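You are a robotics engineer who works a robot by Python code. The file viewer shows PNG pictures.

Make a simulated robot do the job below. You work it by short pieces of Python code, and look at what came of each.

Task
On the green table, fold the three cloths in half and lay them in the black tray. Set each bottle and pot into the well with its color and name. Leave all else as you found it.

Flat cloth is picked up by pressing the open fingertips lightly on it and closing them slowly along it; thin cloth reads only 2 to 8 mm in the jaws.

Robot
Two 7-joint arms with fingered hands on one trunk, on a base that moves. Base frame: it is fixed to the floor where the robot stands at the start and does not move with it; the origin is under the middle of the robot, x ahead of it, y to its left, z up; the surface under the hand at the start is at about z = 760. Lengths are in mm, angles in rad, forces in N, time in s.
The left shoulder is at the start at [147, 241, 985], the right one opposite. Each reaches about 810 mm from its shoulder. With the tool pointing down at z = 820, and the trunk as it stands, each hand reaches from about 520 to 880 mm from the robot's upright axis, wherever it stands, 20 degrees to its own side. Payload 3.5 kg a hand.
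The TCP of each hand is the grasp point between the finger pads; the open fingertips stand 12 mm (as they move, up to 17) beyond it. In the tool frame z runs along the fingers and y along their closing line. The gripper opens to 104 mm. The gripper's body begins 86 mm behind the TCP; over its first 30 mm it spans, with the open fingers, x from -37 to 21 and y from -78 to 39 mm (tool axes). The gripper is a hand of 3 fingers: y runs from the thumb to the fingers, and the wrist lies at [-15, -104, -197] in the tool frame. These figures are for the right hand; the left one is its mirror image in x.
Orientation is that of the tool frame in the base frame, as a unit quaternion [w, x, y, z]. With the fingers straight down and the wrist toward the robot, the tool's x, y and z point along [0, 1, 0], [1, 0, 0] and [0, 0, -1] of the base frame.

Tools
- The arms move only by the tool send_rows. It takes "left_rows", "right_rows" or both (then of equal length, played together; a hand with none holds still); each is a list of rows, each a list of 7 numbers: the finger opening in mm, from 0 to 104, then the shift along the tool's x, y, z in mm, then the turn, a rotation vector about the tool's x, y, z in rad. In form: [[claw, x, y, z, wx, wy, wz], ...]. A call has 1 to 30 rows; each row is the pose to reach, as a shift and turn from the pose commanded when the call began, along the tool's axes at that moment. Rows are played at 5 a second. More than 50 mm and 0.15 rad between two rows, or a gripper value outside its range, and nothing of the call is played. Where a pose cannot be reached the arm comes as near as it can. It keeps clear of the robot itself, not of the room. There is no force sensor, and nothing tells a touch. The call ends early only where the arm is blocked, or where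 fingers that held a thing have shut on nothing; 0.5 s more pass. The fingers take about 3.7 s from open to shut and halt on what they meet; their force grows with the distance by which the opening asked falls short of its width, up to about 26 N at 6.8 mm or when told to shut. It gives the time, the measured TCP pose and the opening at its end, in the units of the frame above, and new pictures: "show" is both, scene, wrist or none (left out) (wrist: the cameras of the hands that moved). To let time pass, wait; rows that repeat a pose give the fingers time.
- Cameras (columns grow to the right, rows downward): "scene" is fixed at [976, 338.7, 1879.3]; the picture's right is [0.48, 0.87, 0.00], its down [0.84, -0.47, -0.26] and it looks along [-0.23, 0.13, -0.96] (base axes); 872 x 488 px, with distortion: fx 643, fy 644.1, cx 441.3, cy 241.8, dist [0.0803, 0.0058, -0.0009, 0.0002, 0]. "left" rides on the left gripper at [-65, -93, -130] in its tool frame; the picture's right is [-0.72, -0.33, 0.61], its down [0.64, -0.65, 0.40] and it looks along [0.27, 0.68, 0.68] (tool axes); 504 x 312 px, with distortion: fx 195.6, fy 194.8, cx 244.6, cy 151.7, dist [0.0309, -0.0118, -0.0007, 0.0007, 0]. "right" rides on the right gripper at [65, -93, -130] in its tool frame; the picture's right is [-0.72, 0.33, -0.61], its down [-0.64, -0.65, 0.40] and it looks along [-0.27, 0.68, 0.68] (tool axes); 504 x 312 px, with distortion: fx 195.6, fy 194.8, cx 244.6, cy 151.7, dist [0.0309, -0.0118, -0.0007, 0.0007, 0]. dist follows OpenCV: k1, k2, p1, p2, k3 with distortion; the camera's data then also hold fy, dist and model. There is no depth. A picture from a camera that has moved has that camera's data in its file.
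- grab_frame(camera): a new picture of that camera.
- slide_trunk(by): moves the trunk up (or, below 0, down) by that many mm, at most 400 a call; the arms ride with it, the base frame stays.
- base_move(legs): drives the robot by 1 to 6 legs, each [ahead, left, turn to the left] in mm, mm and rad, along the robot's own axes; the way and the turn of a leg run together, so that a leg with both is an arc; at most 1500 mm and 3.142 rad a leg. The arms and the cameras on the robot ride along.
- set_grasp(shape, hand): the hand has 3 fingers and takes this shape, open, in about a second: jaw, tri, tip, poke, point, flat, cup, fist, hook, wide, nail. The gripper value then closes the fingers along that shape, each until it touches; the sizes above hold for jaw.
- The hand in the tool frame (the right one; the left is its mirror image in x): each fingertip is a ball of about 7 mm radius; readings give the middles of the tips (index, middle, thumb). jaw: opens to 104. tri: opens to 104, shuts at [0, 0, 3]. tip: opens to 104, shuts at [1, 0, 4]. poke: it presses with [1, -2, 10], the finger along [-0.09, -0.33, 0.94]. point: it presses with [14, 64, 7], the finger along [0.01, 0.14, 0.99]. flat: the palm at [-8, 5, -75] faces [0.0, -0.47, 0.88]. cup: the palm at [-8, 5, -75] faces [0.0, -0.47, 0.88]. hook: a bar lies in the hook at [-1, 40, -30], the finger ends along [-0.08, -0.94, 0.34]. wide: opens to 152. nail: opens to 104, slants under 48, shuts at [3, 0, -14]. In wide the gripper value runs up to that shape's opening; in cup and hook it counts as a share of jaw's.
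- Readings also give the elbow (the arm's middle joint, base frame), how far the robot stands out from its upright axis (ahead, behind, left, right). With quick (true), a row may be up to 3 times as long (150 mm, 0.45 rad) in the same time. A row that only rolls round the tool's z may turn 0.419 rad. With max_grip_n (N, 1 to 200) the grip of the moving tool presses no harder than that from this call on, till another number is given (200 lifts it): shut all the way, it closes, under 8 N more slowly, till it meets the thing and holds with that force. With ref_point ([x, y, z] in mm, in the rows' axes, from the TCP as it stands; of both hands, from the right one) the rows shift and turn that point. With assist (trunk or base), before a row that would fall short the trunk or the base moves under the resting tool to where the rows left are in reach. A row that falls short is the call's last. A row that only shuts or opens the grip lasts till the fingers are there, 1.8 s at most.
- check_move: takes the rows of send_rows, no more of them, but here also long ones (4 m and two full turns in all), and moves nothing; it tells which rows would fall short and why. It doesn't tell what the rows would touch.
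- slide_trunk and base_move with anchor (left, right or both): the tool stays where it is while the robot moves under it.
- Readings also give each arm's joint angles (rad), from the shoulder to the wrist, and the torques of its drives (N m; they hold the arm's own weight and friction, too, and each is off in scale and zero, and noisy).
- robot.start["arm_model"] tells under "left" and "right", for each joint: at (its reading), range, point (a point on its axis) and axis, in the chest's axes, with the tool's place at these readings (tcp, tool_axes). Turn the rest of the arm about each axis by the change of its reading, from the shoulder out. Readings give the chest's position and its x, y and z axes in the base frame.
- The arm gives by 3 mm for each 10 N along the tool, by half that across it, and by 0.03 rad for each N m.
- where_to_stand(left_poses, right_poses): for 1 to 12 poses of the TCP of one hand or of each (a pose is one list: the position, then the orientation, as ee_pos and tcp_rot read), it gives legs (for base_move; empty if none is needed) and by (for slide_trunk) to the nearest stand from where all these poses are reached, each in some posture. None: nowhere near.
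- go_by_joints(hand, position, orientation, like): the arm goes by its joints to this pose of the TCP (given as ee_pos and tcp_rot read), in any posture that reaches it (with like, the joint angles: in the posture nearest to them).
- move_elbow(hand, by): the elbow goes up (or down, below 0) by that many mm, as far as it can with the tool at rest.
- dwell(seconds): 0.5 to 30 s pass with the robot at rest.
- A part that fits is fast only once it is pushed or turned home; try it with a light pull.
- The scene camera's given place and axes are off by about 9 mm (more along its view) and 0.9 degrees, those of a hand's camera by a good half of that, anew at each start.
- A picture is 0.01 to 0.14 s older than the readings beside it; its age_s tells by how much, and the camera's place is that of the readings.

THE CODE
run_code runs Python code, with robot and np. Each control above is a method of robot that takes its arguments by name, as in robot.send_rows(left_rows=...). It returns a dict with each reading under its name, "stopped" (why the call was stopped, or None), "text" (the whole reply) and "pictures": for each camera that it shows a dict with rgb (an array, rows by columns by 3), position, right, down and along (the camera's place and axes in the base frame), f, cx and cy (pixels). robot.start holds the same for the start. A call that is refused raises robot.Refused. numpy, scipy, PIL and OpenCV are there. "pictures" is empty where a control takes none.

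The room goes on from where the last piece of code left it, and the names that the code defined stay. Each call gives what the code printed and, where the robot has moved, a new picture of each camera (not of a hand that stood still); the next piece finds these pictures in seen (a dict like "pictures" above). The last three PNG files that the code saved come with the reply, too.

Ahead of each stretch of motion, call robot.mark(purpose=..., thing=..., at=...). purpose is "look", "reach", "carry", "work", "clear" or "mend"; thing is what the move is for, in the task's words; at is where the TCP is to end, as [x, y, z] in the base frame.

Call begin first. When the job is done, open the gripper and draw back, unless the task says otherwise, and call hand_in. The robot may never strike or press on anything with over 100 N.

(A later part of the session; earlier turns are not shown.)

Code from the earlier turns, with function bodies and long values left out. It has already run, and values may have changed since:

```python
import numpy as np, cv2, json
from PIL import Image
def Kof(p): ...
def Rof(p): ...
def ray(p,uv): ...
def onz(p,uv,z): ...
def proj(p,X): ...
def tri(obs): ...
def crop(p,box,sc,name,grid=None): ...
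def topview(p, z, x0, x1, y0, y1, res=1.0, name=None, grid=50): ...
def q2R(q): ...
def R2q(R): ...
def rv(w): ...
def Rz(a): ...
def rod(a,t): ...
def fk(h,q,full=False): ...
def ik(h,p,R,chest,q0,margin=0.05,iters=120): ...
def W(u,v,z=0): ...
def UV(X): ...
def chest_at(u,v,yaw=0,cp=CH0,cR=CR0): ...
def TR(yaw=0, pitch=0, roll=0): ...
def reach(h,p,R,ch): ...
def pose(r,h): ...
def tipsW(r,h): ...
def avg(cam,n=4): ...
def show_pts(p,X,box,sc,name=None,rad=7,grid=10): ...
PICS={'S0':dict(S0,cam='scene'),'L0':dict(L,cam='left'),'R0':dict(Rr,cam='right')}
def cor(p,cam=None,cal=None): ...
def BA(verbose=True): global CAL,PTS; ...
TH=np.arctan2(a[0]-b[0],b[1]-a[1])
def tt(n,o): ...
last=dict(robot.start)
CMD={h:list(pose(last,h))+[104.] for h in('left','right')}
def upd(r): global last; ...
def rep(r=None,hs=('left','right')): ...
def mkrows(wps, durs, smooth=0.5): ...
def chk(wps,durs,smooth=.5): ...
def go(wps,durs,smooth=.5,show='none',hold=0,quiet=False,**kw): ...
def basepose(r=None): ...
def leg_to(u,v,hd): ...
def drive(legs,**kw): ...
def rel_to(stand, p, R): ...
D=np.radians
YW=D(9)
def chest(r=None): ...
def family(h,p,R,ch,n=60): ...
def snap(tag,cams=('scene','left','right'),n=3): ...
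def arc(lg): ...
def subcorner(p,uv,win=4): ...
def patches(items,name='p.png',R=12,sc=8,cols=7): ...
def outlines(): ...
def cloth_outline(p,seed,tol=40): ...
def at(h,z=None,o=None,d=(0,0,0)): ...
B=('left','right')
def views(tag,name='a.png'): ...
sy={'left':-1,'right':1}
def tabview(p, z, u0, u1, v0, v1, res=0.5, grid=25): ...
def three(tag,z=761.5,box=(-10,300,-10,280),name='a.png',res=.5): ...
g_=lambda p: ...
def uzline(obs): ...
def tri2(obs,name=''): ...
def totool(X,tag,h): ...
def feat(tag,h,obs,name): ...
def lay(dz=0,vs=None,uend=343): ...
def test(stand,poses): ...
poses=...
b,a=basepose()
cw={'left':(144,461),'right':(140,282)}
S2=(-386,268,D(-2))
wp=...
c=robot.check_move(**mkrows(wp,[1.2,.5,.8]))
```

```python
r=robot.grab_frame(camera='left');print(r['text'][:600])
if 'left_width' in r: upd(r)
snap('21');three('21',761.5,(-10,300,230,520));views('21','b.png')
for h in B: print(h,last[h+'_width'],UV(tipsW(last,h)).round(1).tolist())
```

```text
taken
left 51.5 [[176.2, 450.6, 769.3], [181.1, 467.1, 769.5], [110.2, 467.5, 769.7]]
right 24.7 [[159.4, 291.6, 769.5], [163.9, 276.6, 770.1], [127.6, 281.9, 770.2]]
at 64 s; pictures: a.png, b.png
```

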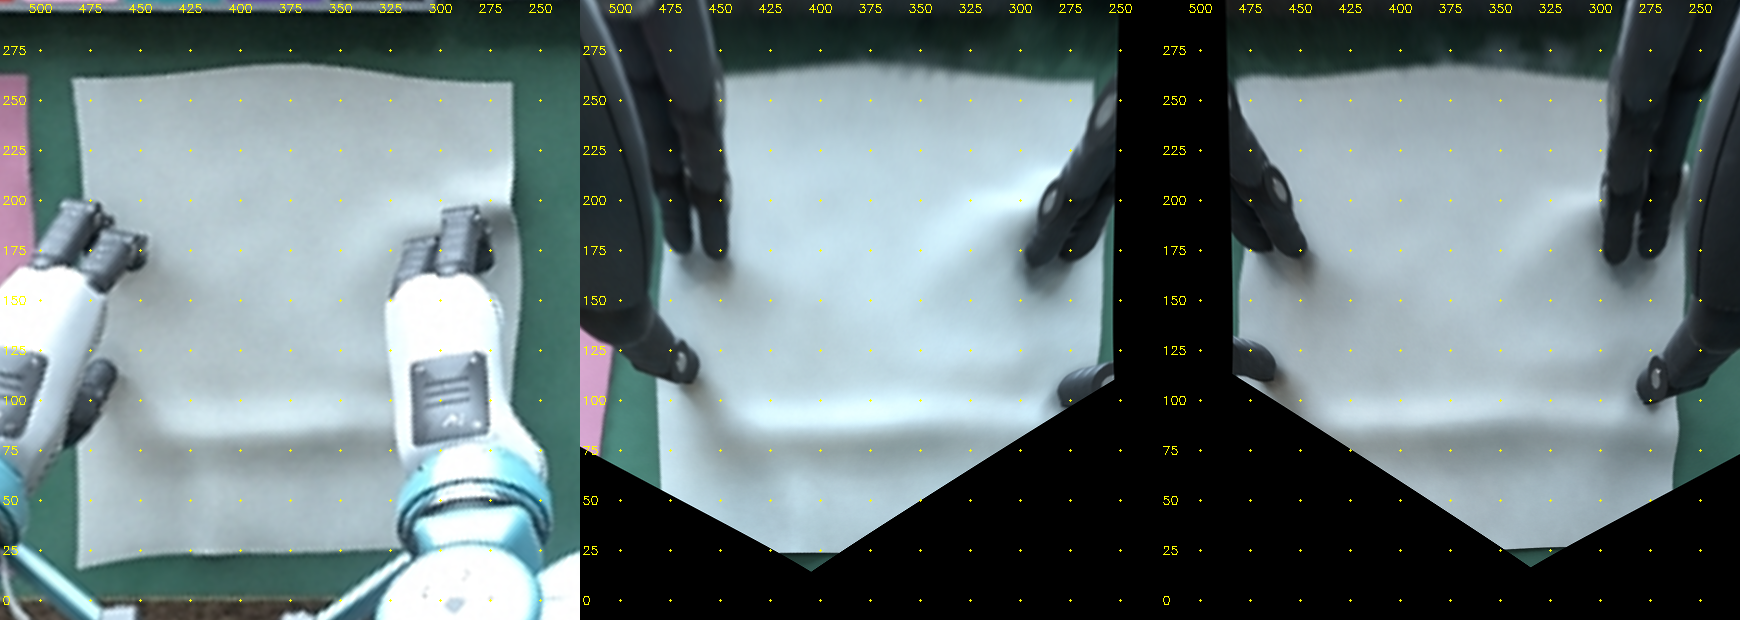

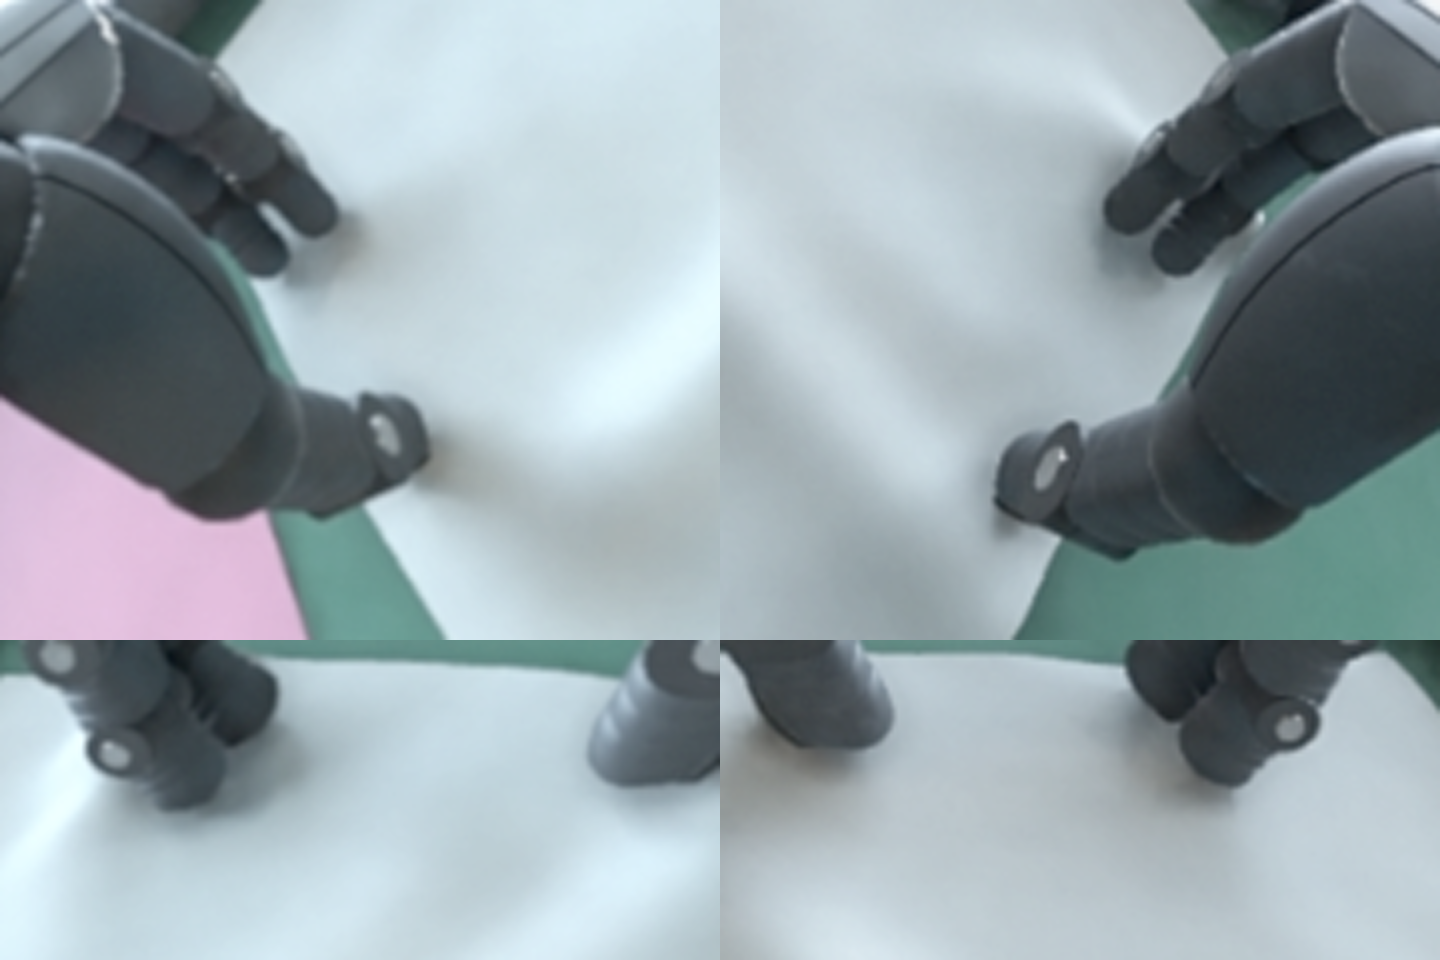

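```python
robot.mark(purpose='reach',thing='white cloth',at=[float(x) for x in W(*cw['left'],772)])
cw={'left':(143.5,459),'right':(143.5,283)}
CMD['left'][2]=46;CMD['right'][2]=48
wp={h:[at(h,775.5,o=CMD[h][2]),(W(*cw[h],775),TR(sy[h]*YW,0),54),(W(*cw[h],769.6),TR(sy[h]*YW,0),54)] for h in B}
r=go(wp,[.2,.5,.3],.2)
for h in B: print(h,UV(tipsW(last,h)).round(1).tolist())
def shut(hs,n=3,o=0,**kw):
    r=robot.send_rows(**{h+'_rows':[[o,0,0,0,0,0,0]]*n for h in hs},show='none',**kw);upd(r)
    for h in hs:
        CMD[h][2]=o
    if r['stopped']:
        print('STOP',r['stopped'])
        for h in hs: CMD[h][:2]=pose(r,h)
    rep(r,hs);return r
if r['stopped'] is None:
    r=shut(B,4);snap('22');three('22',761.5,(-10,300,230,520));views('22','b.png')
    for h in B: print(h,UV(tipsW(last,h)).round(1).tolist())
```

```text
t 65.2 stopped None chest [372.1, 364.2, 993.2] base [246.0, 338.3, 0.167]
left uvz [143.8 459.1 772.4] err [0.3 0.1 2.8] rot [-0.004 -0.002 -0.   ] w 52.5 tips [[-6.7, 33.1, 4.0], [11.0, 33.5, 4.0], [0.2, -35.1, 2.8]] elbow [-64. 750. 951.] q [1.677, 1.105, -1.353, 2.361, 0.89, -1.365, 1.166] tq [7.78, 0.62, 2.45, -0.08, 0.35, 0.16, 0.0]
right uvz [144.  282.2 772.3] err [ 0.5 -0.8  2.7] rot [-0.001  0.003 -0.001] w 52.0 tips [[5.2, 32.9, 3.7], [-11.3, 33.3, 3.8], [-0.2, -32.9, 3.0]] elbow [ 49. -29. 959.] q [1.843, 0.213, -1.539, 1.943, 0.846, -1.58, 1.515] tq [8.63, -0.67, 3.53, 0.87, 0.27, 0.14, -0.04]
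left [[175.5, 447.3, 768.5], [178.6, 464.8, 768.5], [109.2, 464.8, 769.5]]
right [[175.7, 292.5, 768.6], [178.7, 276.3, 768.5], [111.5, 276.8, 769.3]]
t 68.2 stopped None chest [372.5, 364.3, 992.9] base [246.0, 338.3, 0.166]
left uvz [144.3 458.3 771.7] err [ 0.8 -0.7  2.1] rot [-0.006 -0.     0.001] w 6.8 tips [[-7.0, 6.3, 2.2], [10.8, 4.6, 1.4], [-1.8, 2.3, -1.3]] elbow [-63. 748. 950.] q [1.677, 1.1, -1.353, 2.361, 0.887, -1.368, 1.166] tq [7.38, 1.7, 2.44, 0.02, 0.17, -0.13, -0.09]
right uvz [144.1 283.2 771.1] err [0.6 0.2 1.5] rot [ 0.001  0.002 -0.002] w 7.3 tips [[6.4, 5.2, 2.4], [-10.9, 5.5, 1.8], [1.4, -9.2, 0.8]] elbow [ 49. -28. 959.] q [1.841, 0.209, -1.541, 1.941, 0.845, -1.58, 1.515] tq [8.85, 0.48, 3.77, 1.24, 0.39, -0.38, -0.08]
left [[149.5, 450.4, 769.5], [150.6, 468.3, 770.3], [146.3, 456.2, 773.0]]
right [[148.2, 290.3, 768.7], [151.3, 273.3, 769.3], [134.8, 283.1, 770.3]]
at 69 s; pictures: scene, right, left, a.png, b.png
```

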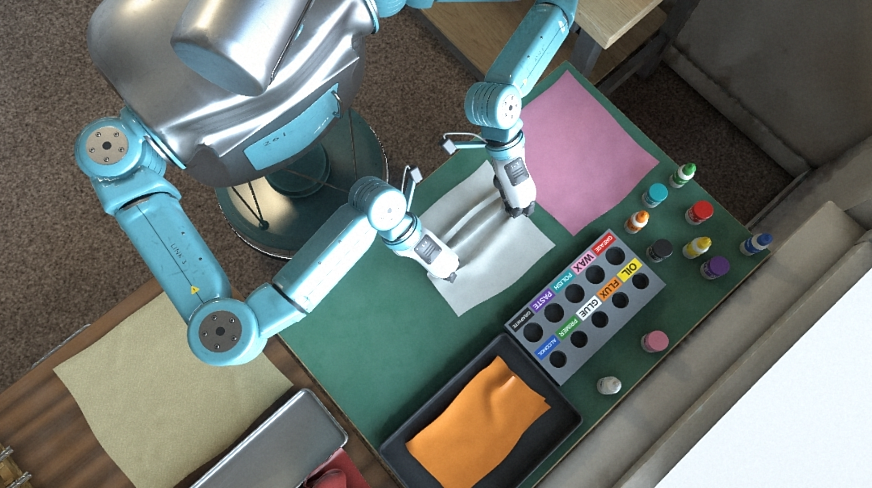

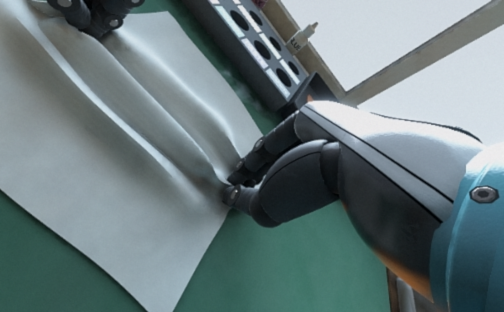

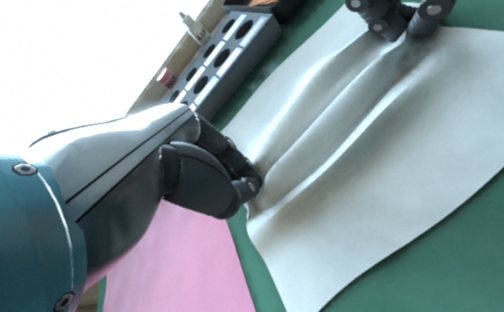

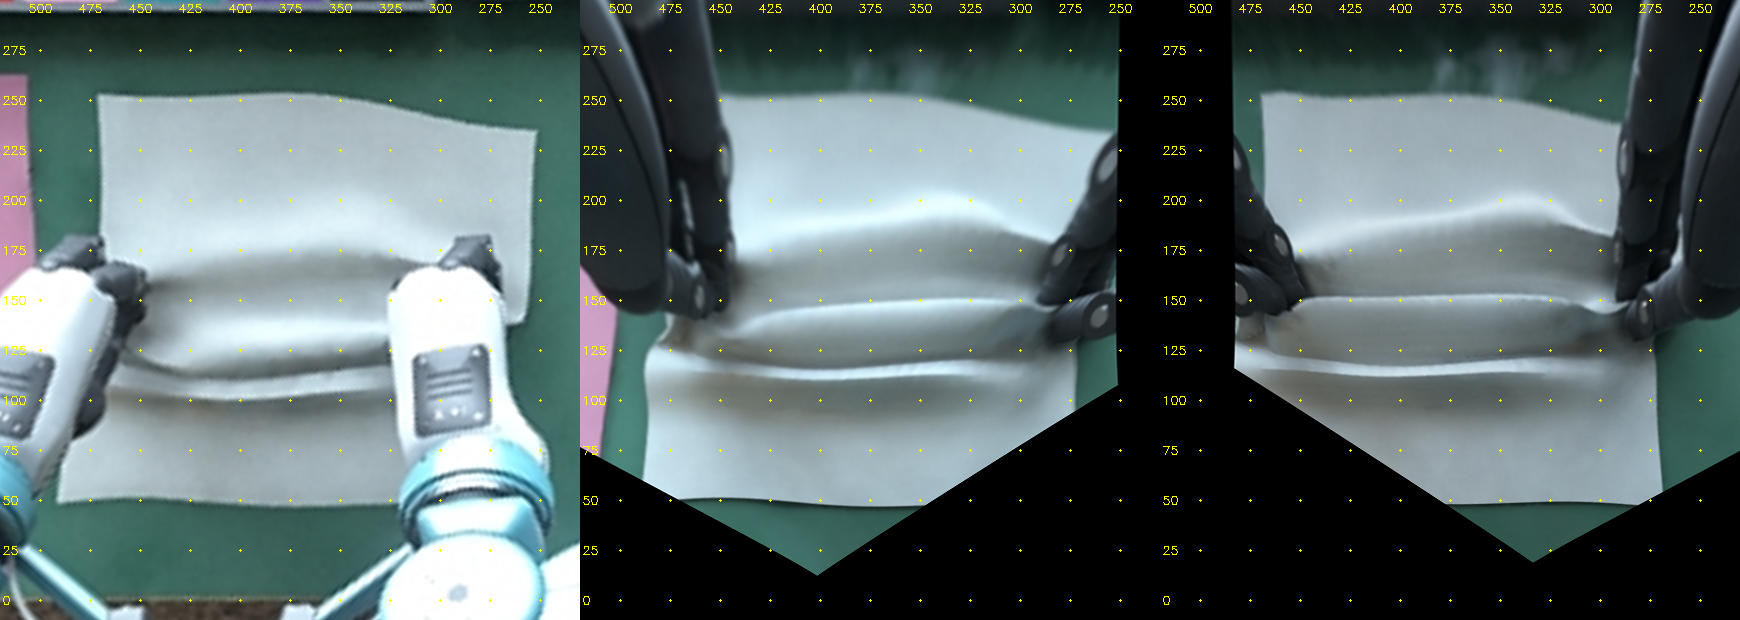

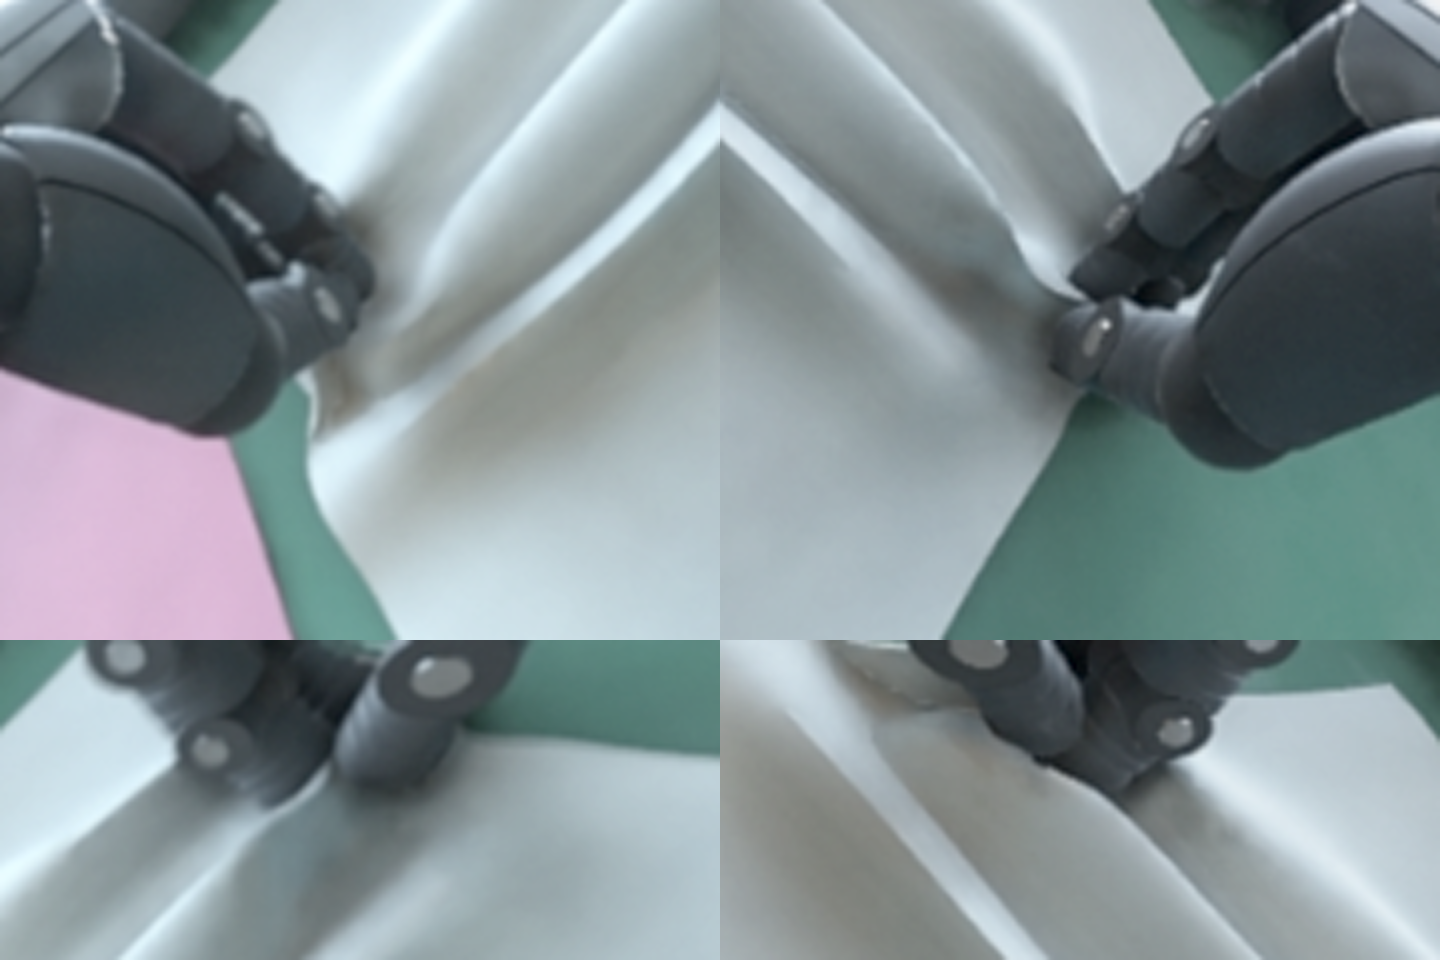

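```python
robot.mark(purpose='work',thing='white cloth',at=[float(x) for x in W(175,450,925)])
r=go({h:[at(h,800)] for h in B},[0.8],smooth=.4);snap('23');three('23',761.5,(-10,300,230,520));views('23','b.png')
```

```text
t 70.6 stopped None chest [373.0, 364.6, 992.8] base [246.0, 338.3, 0.166]
left uvz [143.  459.  799.3] err [-0.5 -0.  -0.7] rot [-0.     0.003  0.001] w 0.0 tips [[-4.7, 7.9, 4.2], [12.2, -1.4, 1.3], [1.0, 5.3, -2.6]] elbow [-60. 748. 961.] q [1.735, 1.096, -1.3, 2.365, 0.986, -1.424, 1.143] tq [9.74, 1.16, 4.47, 0.17, -0.47, 0.3, 0.05]
right uvz [143.8 283.2 798.7] err [ 0.3  0.2 -1.3] rot [ 0.003  0.001 -0.001] w 2.3 tips [[5.6, 3.6, 2.5], [-7.4, 2.7, 4.6], [2.2, -8.7, 1.1]] elbow [ 50. -28. 972.] q [1.883, 0.204, -1.485, 1.943, 0.906, -1.621, 1.492] tq [11.53, 0.23, 5.26, 0.44, -0.64, 0.14, 0.03]
at 71 s; pictures: scene, right, left, a.png, b.png
```

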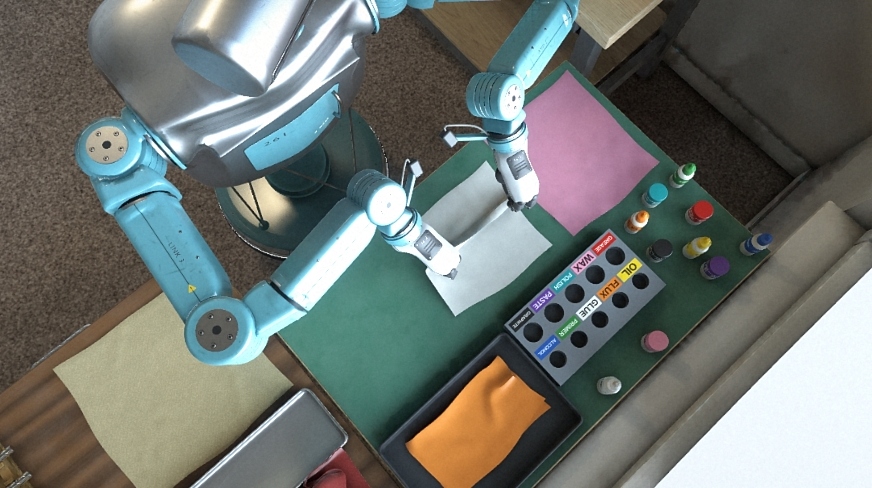

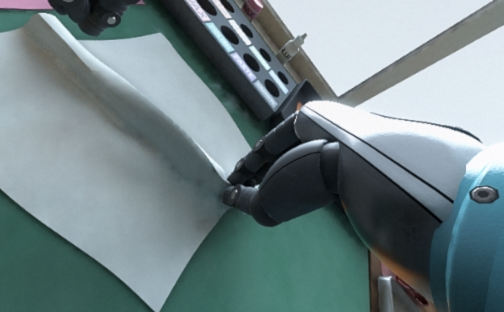

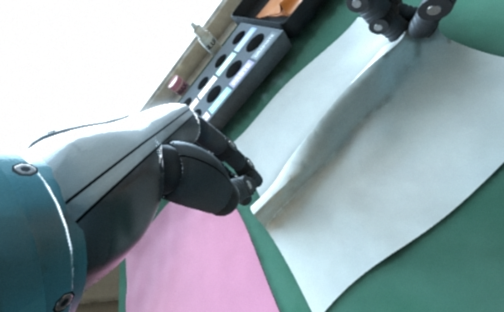

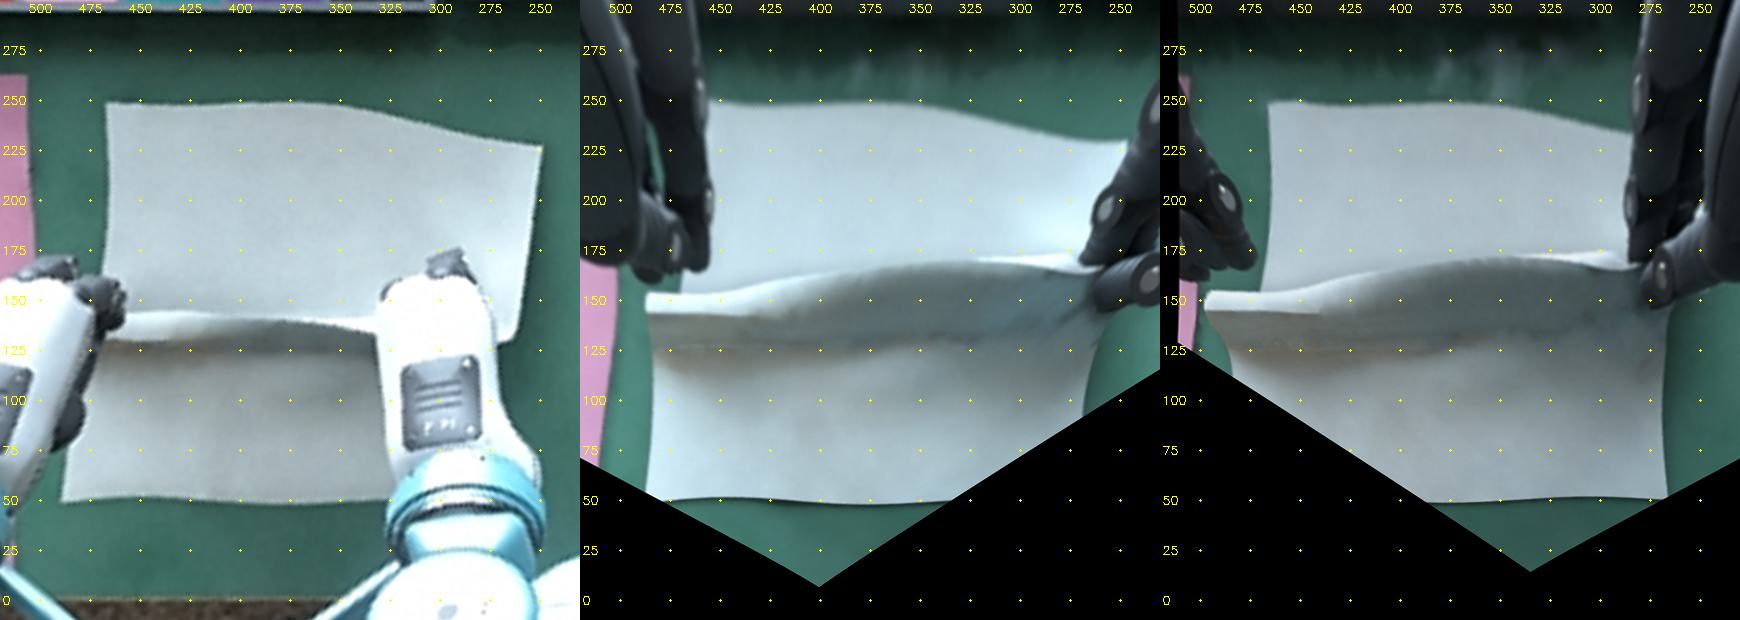

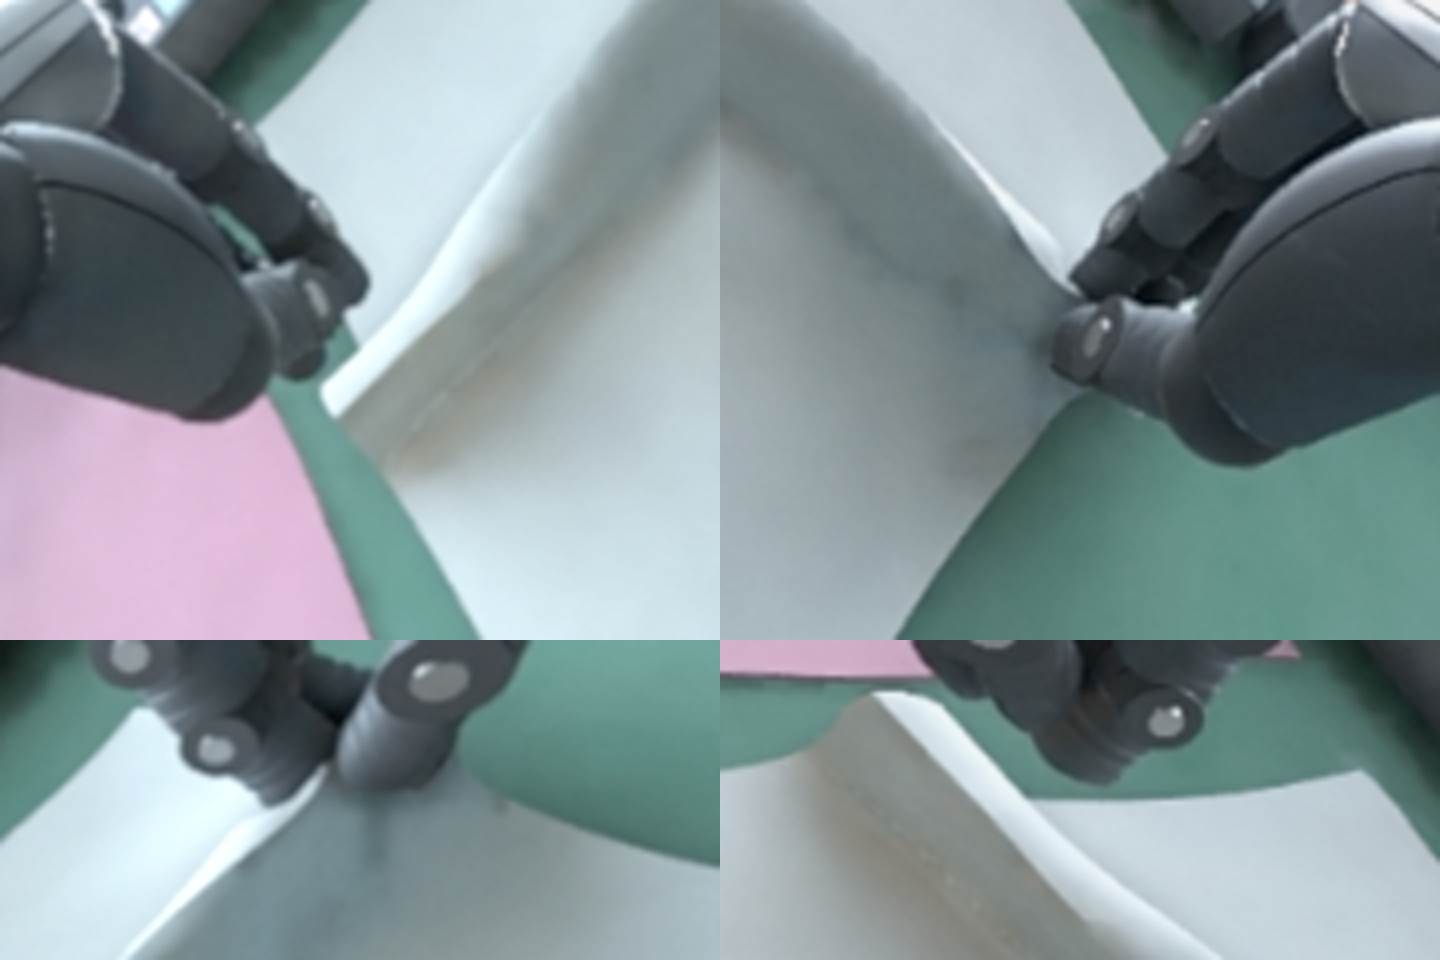

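```python
robot.mark(purpose='mend',thing='white cloth',at=[float(x) for x in W(139,455,774)])
Rb=TR(-YW,-.06)
# fingers stand 29 ahead of the TCP at this opening
r=go({'left':[(W(150,449,797),Rb,44),(W(152,449,771.9),Rb,44)]},[1.6,.7],.3)
print(UV(tipsW(last,'left')).round(1).tolist())
r=go({'left':[at('left',d=(-20,7,0))]},[.8],.2);print(UV(tipsW(last,'left')).round(1).tolist())
snap('24');three('24',761.5,(-10,300,230,520));views('24','b.png')
```

```text
t 73.8 stopped None chest [372.6, 364.4, 992.9] base [246.0, 338.3, 0.167]
left uvz [152.4 448.5 773.4] err [ 0.4 -0.5  1.5] rot [-0.006 -0.004  0.001] w 43.9 tips [[-5.6, 28.0, 3.7], [11.1, 27.9, 2.7], [0.7, -29.9, 2.7]] elbow [-46. 735. 949.] q [1.689, 1.028, -1.328, 2.283, 0.963, -1.412, 1.131] tq [8.28, 1.72, 2.9, 0.57, 0.14, 0.18, -0.01]
[[178.9, 438.6, 768.2], [181.5, 455.1, 769.2], [122.8, 453.9, 772.3]]
t 75.4 stopped None chest [372.9, 364.3, 992.8] base [246.0, 338.3, 0.167]
left uvz [134.4 455.2 774. ] err [ 2.4 -0.8  2.1] rot [-0.013 -0.003  0.003] w 44.5 tips [[-5.9, 30.9, 4.0], [11.2, 28.9, 4.1], [0.7, -29.9, 2.7]] elbow [-59. 745. 950.] q [1.676, 1.082, -1.319, 2.361, 0.956, -1.415, 1.155] tq [6.62, 1.98, 2.0, 0.55, 0.99, -0.6, -0.08]
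[[163.7, 444.5, 768.6], [164.5, 461.7, 768.5], [104.9, 460.7, 772.7]]
at 76 s; pictures: scene, left, a.png, b.png
```

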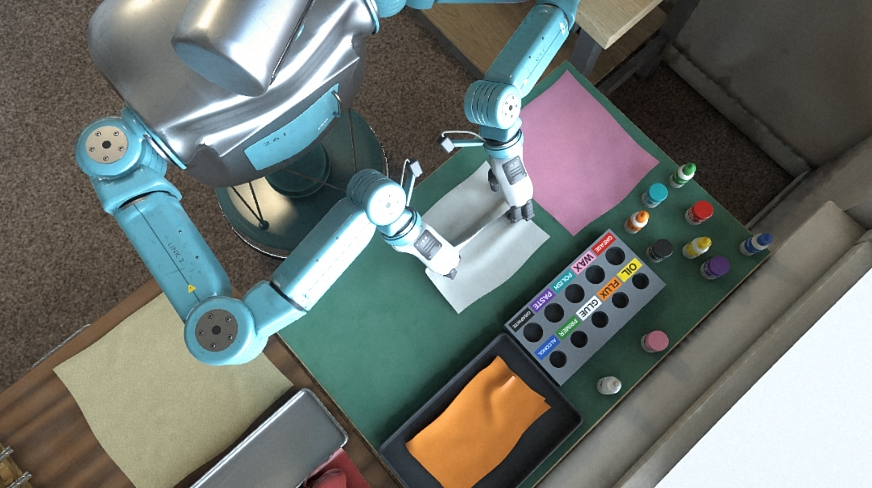

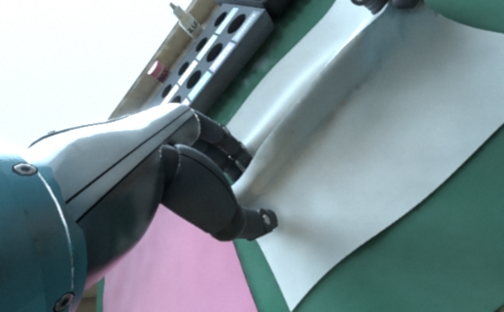

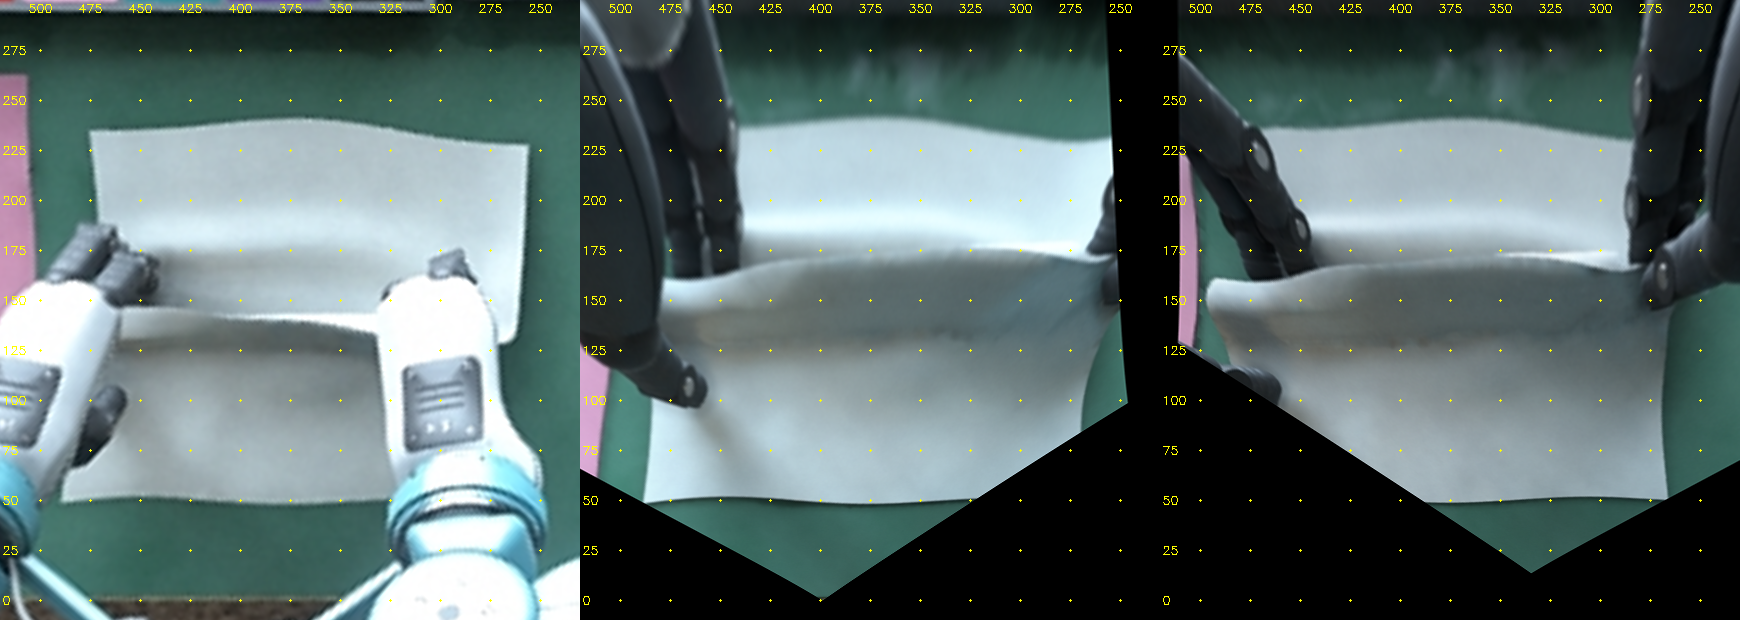

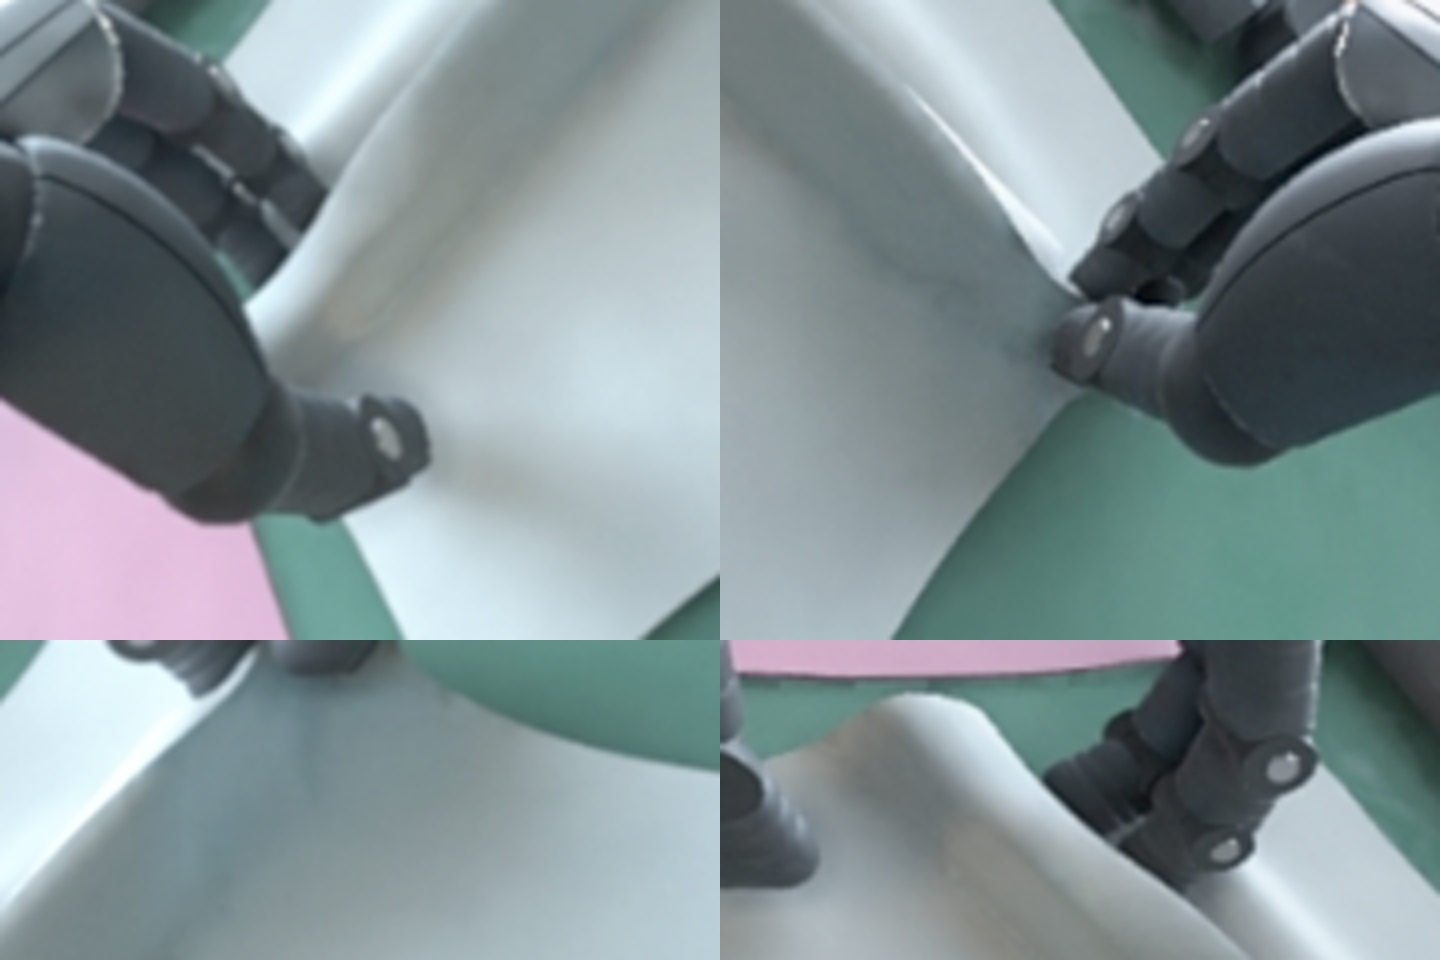

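```python
r=go({'left':[(W(141,456,773),TR(-YW,.04),44)]},[.4],.2,quiet=True)
r=shut(['left'],3);print(UV(tipsW(last,'left')).round(1).tolist())
snap('25');three('25',761.5,(-10,300,230,520));views('25','b.png')
```

```text
t 79.9 stopped None chest [372.8, 364.5, 992.7] base [246.0, 338.3, 0.167]
left uvz [140.8 456.4 773.7] err [-0.2  0.4  0.7] rot [ 0.002 -0.002  0.001] w 0.0 tips [[-5.1, -4.3, 1.8], [10.0, -3.2, 2.4], [-0.6, -17.9, 2.3]] elbow [-67. 751. 951.] q [1.676, 1.115, -1.361, 2.4, 0.845, -1.361, 1.199] tq [8.68, 1.43, 3.32, 0.25, -0.04, 0.25, 0.03]
[[135.8, 452.0, 771.7], [139.3, 466.8, 771.2], [123.1, 458.6, 770.7]]
at 80 s; pictures: scene, left, a.png, b.png
```

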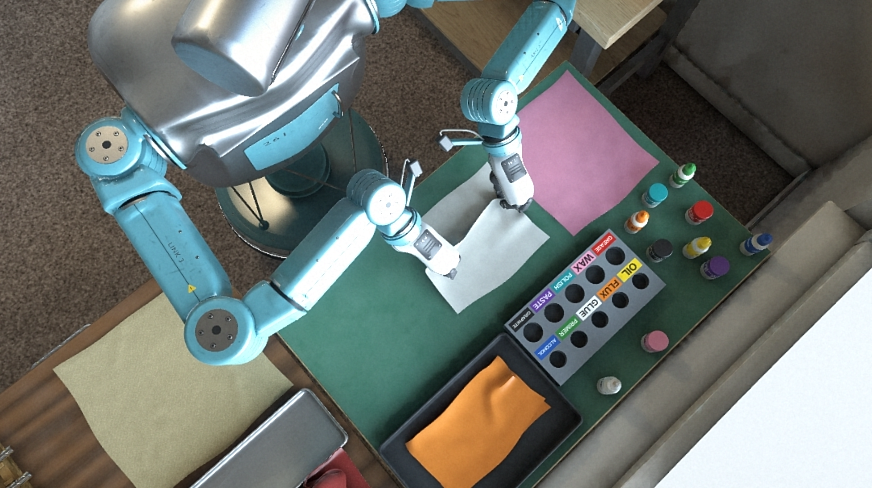

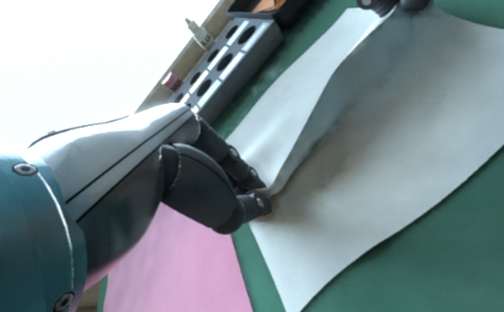

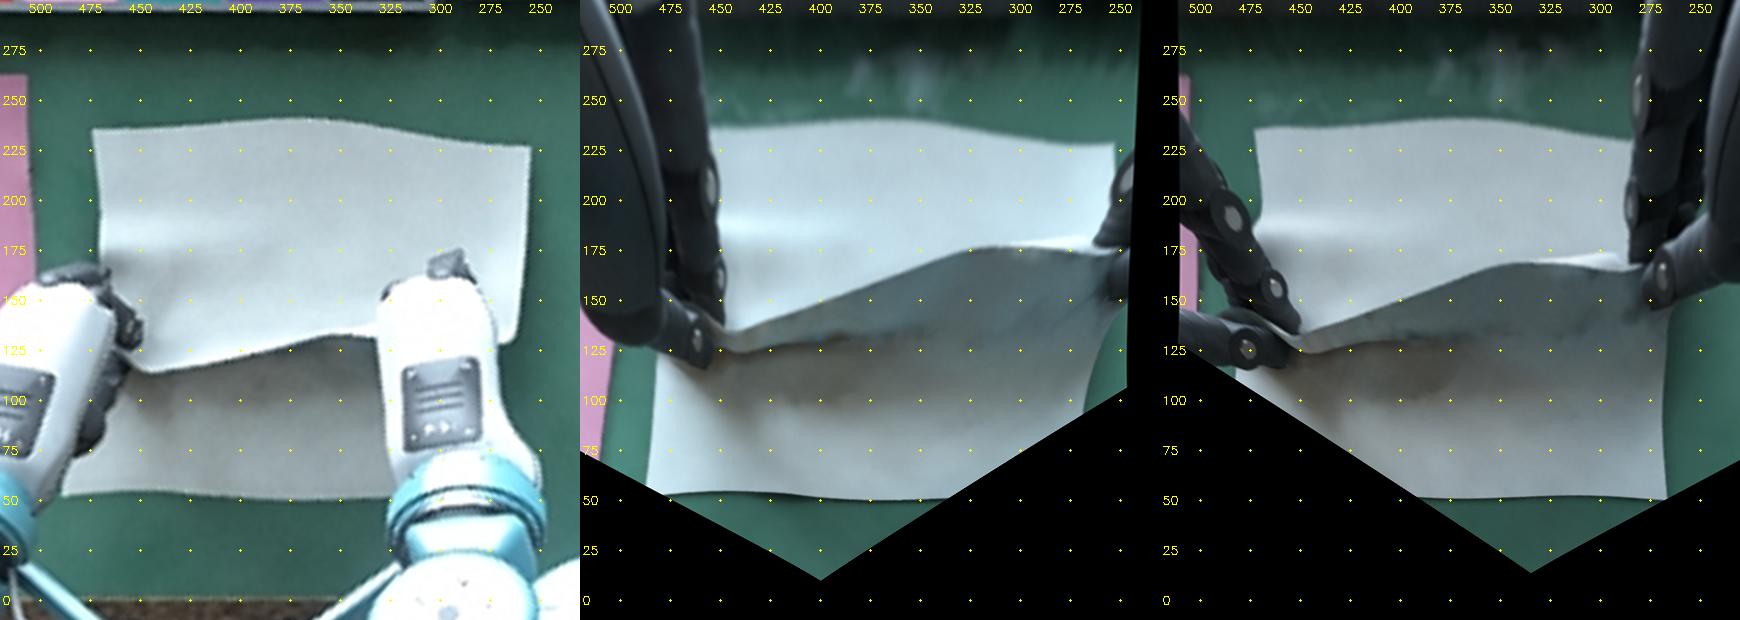

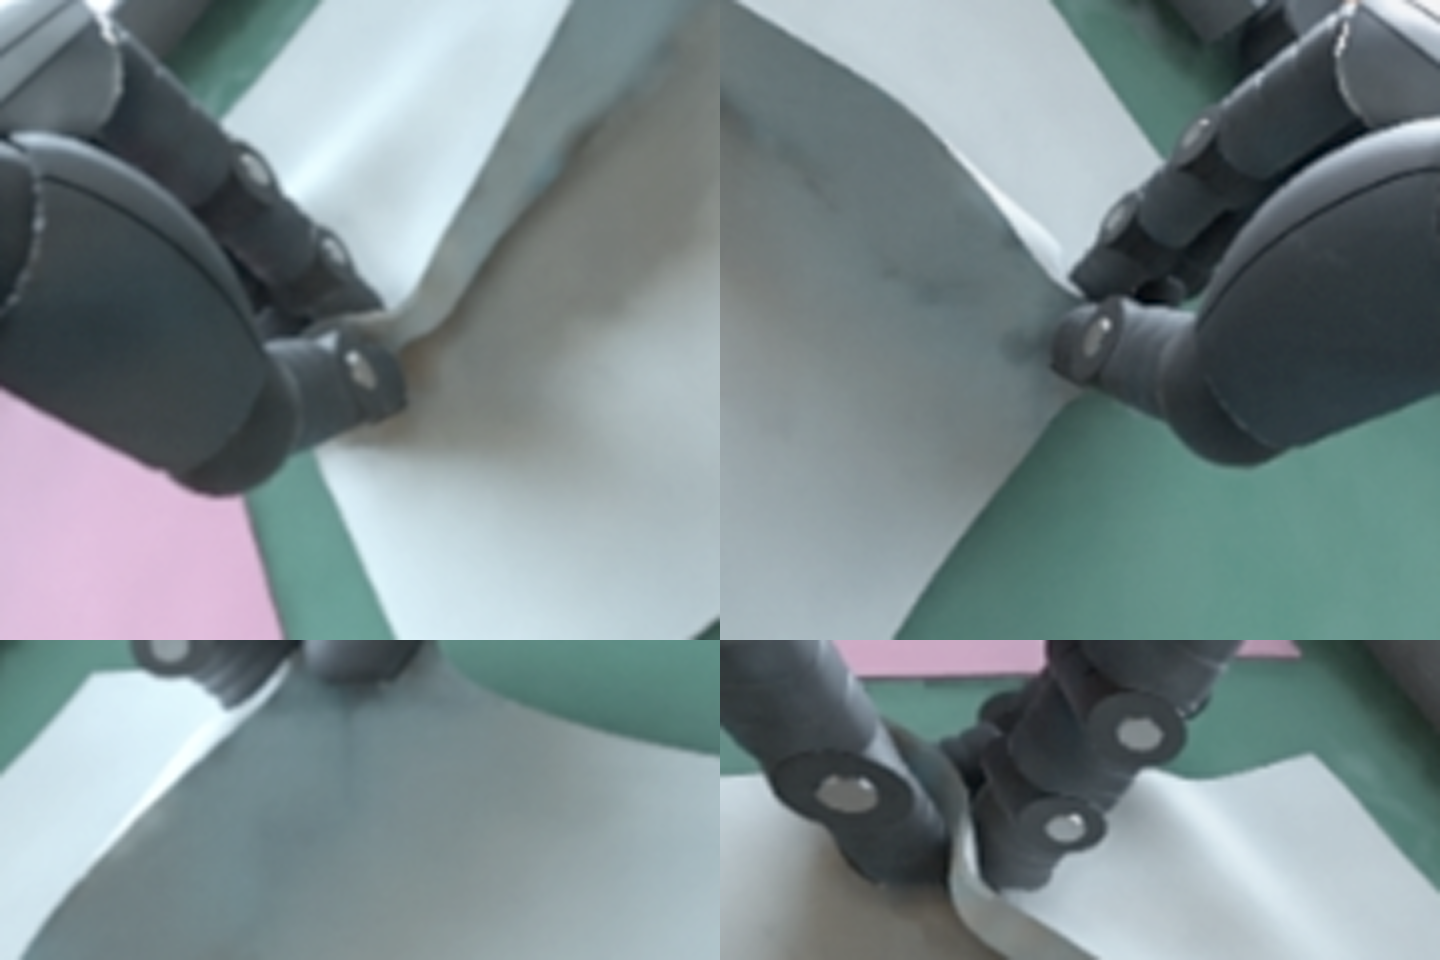

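```python
robot.mark(purpose='work',thing='white cloth',at=[float(x) for x in W(185,445,925)])
wp={'left':[(W(150,456,815),TR(-YW,.04),0),(W(182,446,922),TR(-YW,.1),0)],'right':[(W(143,283,815),TR(YW,.04),0),(W(174,273,922),TR(YW,.1),0)]}
r=go(wp,[.9,1.3],.5);snap('26')
Image.fromarray(np.hstack([crop(g_(PICS['L26']),(200,0,504,312),3,None,20),crop(g_(PICS['R26']),(0,0,304,312),3,None,20)])).save('b.png')
crop(PICS['S26'],(400,160,560,320),6,'a.png',10);
```

```text
t 83.2 stopped None chest [372.6, 364.4, 993.6] base [246.0, 338.3, 0.166]
left uvz [181.9 445.2 921.1] err [-0.1 -0.8 -0.9] rot [ 0.004 -0.003  0.002] w 0.0 tips [[-5.8, -2.9, 0.9], [10.9, -3.4, 1.4], [-0.7, -16.5, 2.0]] elbow [ -30.  724. 1006.] q [1.974, 0.965, -1.161, 2.185, 1.192, -1.56, 1.04] tq [11.83, -0.28, 4.67, -0.96, -0.4, 0.36, 0.11]
right uvz [174.  272.5 921.1] err [ 0.  -0.5 -0.9] rot [ 0.008  0.    -0.001] w 2.3 tips [[5.6, 3.6, 2.5], [-7.4, 2.7, 4.6], [2.2, -8.7, 1.1]] elbow [  45.  -33. 1036.] q [2.075, 0.22, -1.311, 1.848, 1.049, -1.682, 1.342] tq [11.99, 0.78, 5.89, -0.37, -0.64, 0.16, 0.07]
at 84 s; pictures: scene, right, left, b.png, a.png
```

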